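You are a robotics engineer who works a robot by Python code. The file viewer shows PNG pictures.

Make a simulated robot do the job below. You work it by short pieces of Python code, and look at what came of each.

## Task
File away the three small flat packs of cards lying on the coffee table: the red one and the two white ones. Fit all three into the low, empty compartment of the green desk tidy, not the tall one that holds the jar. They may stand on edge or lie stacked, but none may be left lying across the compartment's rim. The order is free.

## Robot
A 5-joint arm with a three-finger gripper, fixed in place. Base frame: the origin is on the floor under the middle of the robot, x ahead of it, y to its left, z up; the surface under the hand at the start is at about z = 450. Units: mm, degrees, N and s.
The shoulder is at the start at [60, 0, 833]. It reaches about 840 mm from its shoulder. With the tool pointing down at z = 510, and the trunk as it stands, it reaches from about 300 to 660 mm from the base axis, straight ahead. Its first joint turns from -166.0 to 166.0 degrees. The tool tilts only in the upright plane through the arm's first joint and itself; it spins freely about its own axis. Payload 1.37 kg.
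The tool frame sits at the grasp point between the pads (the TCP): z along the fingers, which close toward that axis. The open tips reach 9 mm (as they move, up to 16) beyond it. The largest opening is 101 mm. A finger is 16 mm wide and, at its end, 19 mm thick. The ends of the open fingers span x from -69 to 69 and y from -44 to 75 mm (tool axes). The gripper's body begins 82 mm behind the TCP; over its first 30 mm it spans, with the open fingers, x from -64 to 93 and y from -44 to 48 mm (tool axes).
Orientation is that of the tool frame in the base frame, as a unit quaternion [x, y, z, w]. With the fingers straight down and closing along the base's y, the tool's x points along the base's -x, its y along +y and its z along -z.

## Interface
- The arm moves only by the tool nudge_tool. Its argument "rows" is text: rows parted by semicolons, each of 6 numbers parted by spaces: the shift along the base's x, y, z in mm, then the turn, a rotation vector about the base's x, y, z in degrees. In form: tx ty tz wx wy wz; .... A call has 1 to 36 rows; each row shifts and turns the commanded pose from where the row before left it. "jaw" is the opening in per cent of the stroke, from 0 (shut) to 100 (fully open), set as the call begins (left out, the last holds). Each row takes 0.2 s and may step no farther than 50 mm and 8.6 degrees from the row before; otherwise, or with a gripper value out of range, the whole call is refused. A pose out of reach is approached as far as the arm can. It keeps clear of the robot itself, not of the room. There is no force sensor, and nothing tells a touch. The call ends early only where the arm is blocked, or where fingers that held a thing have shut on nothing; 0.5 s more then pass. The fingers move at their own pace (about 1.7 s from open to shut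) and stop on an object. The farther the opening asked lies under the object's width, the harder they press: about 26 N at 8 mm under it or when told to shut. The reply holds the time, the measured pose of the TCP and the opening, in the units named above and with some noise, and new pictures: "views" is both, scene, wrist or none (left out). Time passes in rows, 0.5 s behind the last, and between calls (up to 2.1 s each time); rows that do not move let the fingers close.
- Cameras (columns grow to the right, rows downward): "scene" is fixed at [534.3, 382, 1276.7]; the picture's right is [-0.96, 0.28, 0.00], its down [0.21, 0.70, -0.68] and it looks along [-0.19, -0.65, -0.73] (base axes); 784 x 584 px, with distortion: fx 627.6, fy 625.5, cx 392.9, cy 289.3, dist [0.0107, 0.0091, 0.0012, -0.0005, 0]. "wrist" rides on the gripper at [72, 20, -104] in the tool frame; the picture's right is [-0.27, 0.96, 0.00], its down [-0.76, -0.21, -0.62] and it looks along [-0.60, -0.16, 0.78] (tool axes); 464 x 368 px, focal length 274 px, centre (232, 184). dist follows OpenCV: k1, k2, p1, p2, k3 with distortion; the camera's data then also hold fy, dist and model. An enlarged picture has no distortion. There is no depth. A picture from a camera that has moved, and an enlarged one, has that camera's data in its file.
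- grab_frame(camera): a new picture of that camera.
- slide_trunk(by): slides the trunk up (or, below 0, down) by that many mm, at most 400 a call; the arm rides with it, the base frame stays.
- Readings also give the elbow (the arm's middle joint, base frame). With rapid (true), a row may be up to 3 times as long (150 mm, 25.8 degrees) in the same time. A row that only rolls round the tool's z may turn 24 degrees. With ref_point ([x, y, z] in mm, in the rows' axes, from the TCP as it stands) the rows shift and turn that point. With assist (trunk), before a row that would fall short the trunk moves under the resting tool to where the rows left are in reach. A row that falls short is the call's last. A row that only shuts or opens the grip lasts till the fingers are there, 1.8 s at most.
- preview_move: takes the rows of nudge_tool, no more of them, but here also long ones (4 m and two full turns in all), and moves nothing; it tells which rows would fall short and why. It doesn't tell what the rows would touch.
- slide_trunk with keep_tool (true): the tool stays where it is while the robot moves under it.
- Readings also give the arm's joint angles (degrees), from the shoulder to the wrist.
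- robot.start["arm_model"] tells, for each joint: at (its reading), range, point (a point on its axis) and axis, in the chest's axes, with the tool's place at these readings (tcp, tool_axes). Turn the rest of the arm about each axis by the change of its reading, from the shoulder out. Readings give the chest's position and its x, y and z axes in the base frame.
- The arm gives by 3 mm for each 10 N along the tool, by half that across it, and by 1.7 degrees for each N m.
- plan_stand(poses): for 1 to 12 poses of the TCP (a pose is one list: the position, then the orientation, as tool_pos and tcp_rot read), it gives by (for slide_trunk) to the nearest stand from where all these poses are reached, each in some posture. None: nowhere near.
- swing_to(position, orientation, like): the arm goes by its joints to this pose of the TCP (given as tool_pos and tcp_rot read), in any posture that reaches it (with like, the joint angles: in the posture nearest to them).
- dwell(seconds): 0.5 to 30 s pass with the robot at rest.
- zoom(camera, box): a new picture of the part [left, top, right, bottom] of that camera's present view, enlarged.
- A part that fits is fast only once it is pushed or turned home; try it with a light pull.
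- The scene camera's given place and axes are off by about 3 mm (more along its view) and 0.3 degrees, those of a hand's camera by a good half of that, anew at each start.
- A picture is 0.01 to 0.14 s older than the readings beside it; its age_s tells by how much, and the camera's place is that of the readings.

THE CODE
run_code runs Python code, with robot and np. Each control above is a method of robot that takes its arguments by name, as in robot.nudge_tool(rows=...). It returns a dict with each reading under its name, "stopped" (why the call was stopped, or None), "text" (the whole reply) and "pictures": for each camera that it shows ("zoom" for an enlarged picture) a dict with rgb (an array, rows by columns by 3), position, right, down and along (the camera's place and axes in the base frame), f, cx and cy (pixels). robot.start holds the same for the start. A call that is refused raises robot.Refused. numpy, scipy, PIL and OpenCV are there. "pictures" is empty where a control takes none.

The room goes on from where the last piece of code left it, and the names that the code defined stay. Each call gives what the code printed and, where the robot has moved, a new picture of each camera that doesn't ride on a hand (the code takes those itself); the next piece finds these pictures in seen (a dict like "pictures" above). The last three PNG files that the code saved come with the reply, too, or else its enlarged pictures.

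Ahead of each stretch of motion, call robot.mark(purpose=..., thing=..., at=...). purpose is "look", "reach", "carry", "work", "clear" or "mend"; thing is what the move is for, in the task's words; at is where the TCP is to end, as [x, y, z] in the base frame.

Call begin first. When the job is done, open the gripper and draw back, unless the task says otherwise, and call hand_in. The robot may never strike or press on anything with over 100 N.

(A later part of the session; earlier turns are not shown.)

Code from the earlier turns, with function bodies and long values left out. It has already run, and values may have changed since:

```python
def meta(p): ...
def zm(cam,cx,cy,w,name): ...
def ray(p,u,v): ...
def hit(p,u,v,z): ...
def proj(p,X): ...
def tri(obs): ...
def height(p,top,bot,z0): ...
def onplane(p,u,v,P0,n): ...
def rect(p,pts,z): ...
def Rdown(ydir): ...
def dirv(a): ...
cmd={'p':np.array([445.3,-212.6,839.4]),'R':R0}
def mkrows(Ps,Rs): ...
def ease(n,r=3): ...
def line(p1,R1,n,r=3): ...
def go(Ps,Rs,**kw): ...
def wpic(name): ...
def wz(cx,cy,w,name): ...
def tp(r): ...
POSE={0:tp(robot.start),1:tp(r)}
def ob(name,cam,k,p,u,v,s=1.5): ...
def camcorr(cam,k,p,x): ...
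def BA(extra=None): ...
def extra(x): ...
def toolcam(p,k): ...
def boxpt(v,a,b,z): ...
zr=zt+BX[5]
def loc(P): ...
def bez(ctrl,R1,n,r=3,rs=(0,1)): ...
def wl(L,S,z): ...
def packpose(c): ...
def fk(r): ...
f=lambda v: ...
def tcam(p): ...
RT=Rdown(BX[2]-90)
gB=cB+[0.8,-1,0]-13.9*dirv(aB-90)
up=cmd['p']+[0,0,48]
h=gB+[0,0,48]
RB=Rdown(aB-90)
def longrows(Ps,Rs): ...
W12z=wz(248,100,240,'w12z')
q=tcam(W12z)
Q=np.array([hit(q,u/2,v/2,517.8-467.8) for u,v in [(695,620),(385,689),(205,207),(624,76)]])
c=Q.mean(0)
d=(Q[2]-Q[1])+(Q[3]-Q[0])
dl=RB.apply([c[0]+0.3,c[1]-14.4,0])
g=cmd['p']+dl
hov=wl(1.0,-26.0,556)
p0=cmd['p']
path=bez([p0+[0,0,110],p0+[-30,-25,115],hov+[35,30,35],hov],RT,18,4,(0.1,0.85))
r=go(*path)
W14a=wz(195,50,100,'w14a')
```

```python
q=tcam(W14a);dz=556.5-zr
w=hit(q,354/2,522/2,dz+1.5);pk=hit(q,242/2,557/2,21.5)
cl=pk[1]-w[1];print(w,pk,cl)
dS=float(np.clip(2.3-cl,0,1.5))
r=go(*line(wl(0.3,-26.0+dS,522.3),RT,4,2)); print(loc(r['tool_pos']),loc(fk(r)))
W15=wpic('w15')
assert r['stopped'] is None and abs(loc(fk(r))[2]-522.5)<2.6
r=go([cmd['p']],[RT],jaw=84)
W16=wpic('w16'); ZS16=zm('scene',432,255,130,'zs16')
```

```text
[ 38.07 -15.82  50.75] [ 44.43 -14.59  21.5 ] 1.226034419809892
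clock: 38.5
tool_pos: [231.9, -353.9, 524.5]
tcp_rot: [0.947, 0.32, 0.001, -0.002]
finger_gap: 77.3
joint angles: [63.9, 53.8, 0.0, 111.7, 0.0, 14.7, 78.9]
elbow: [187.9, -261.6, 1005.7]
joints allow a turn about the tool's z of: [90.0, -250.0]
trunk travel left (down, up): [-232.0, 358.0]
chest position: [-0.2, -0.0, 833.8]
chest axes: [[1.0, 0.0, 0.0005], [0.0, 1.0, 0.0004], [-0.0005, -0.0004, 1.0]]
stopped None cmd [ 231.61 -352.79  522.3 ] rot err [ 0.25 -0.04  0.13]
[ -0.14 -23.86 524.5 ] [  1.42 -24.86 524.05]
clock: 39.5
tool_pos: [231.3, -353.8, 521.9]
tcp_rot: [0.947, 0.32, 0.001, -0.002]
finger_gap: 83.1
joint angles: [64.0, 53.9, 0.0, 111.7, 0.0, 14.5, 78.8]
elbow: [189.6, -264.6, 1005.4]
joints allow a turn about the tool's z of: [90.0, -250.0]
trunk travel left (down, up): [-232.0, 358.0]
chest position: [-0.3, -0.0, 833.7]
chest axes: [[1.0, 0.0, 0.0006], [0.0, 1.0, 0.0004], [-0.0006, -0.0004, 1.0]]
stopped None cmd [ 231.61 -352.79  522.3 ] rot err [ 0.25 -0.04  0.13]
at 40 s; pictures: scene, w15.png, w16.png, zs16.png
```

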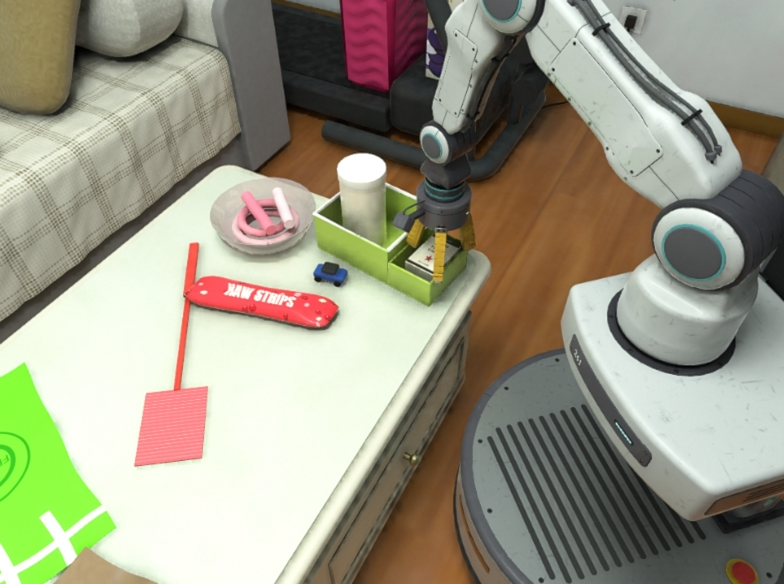

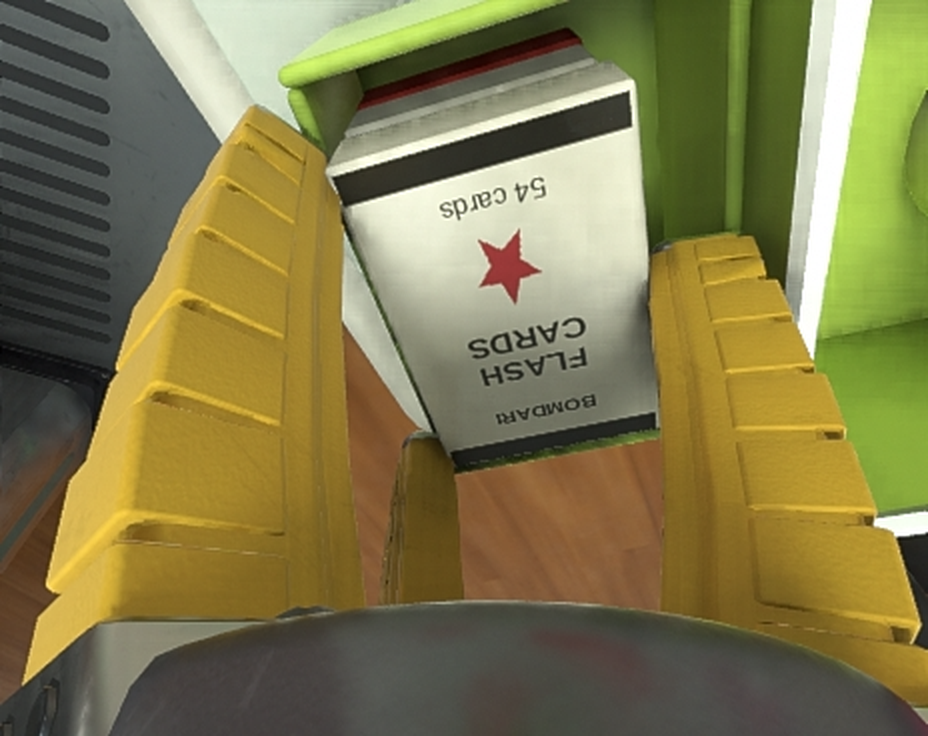

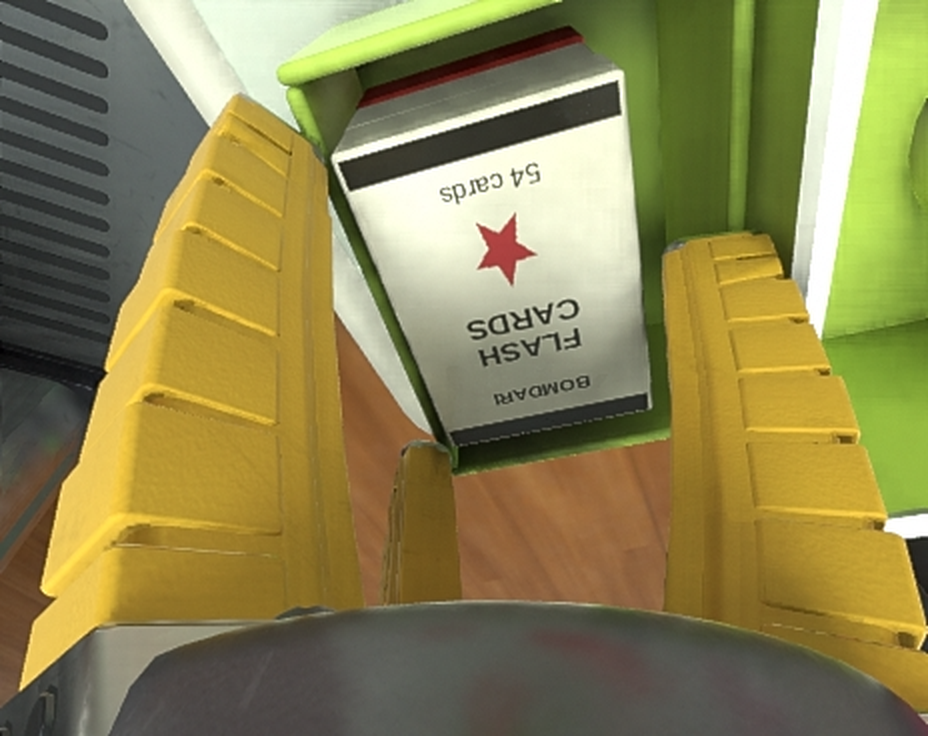

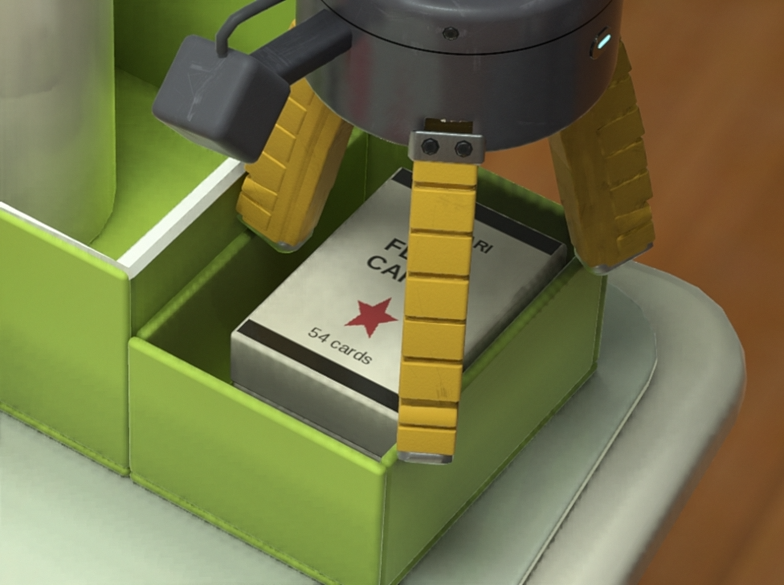

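```python
end=cmd['p']+[0,0,180]
robot.mark(purpose='clear',thing='white pack of cards (black bands)',at=[float(round(a)) for a in end])
r=go(*line(cmd['p']+[0,0,45],RT,3,2))
r=go(*line(end,RT,6,2),jaw=100)
W17=wpic('w17'); ZS17=zm('scene',428,263,130,'zs17')
```

```text
clock: 40.5
tool_pos: [231.1, -352.2, 568.0]
tcp_rot: [0.947, 0.32, 0.001, -0.002]
finger_gap: 83.1
joint angles: [64.0, 46.9, 0.0, 113.5, 0.0, 19.7, 78.8]
elbow: [180.6, -242.6, 1037.6]
joints allow a turn about the tool's z of: [90.0, -250.0]
trunk travel left (down, up): [-232.0, 358.0]
chest position: [-0.3, -0.0, 833.7]
chest axes: [[1.0, 0.0, 0.0006], [0.0, 1.0, 0.0004], [-0.0006, -0.0004, 1.0]]
stopped None cmd [ 231.61 -352.79  567.3 ] rot err [ 0.25 -0.04  0.13]
clock: 42.2
tool_pos: [231.6, -352.8, 702.7]
tcp_rot: [0.947, 0.32, 0.001, -0.002]
finger_gap: 98.7
joint angles: [64.0, 28.7, 0.0, 110.0, 0.0, 41.4, 78.9]
elbow: [144.4, -174.1, 1113.1]
joints allow a turn about the tool's z of: [90.0, -250.0]
trunk travel left (down, up): [-232.0, 358.0]
chest position: [-0.3, 0.1, 833.7]
chest axes: [[1.0, 0.0, 0.0006], [0.0, 1.0, 0.0003], [-0.0006, -0.0003, 1.0]]
stopped None cmd [ 231.61 -352.79  702.3 ] rot err [ 0.25 -0.04  0.13]
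at 42 s; pictures: scene, w17.png, zs17.png
```

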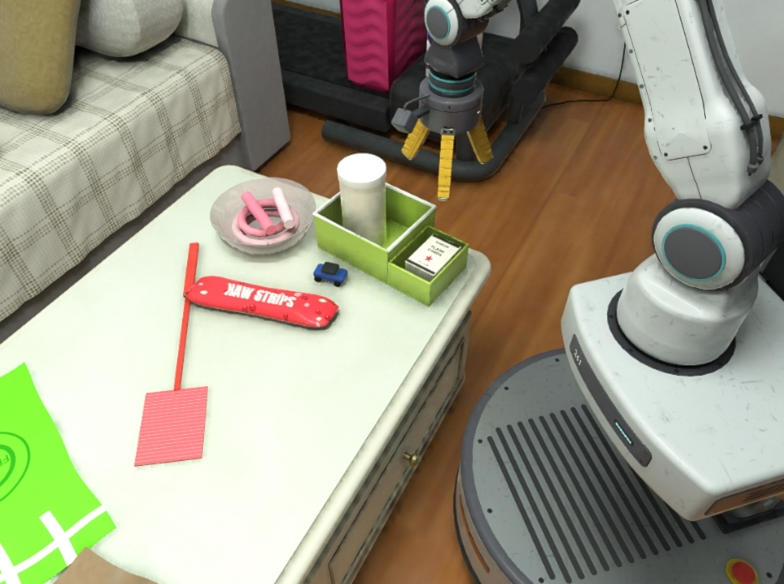

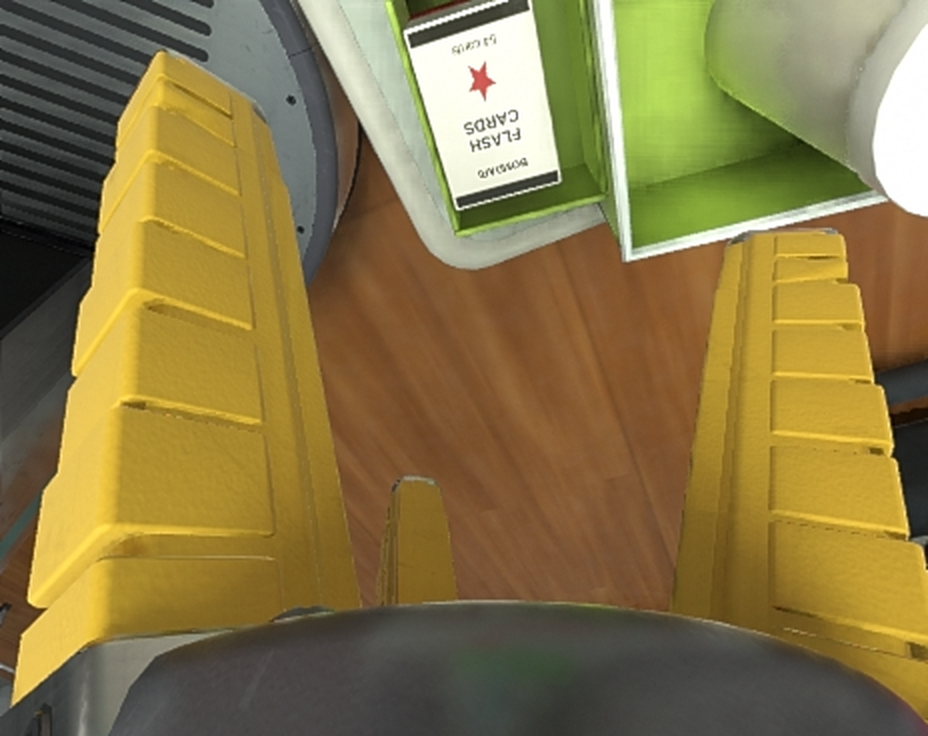

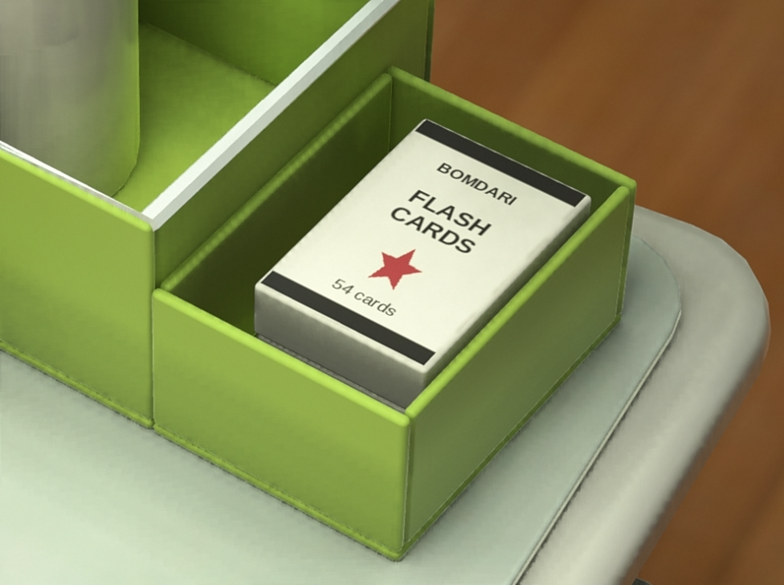

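Request:
hand_in()

```text
Handed in.
```

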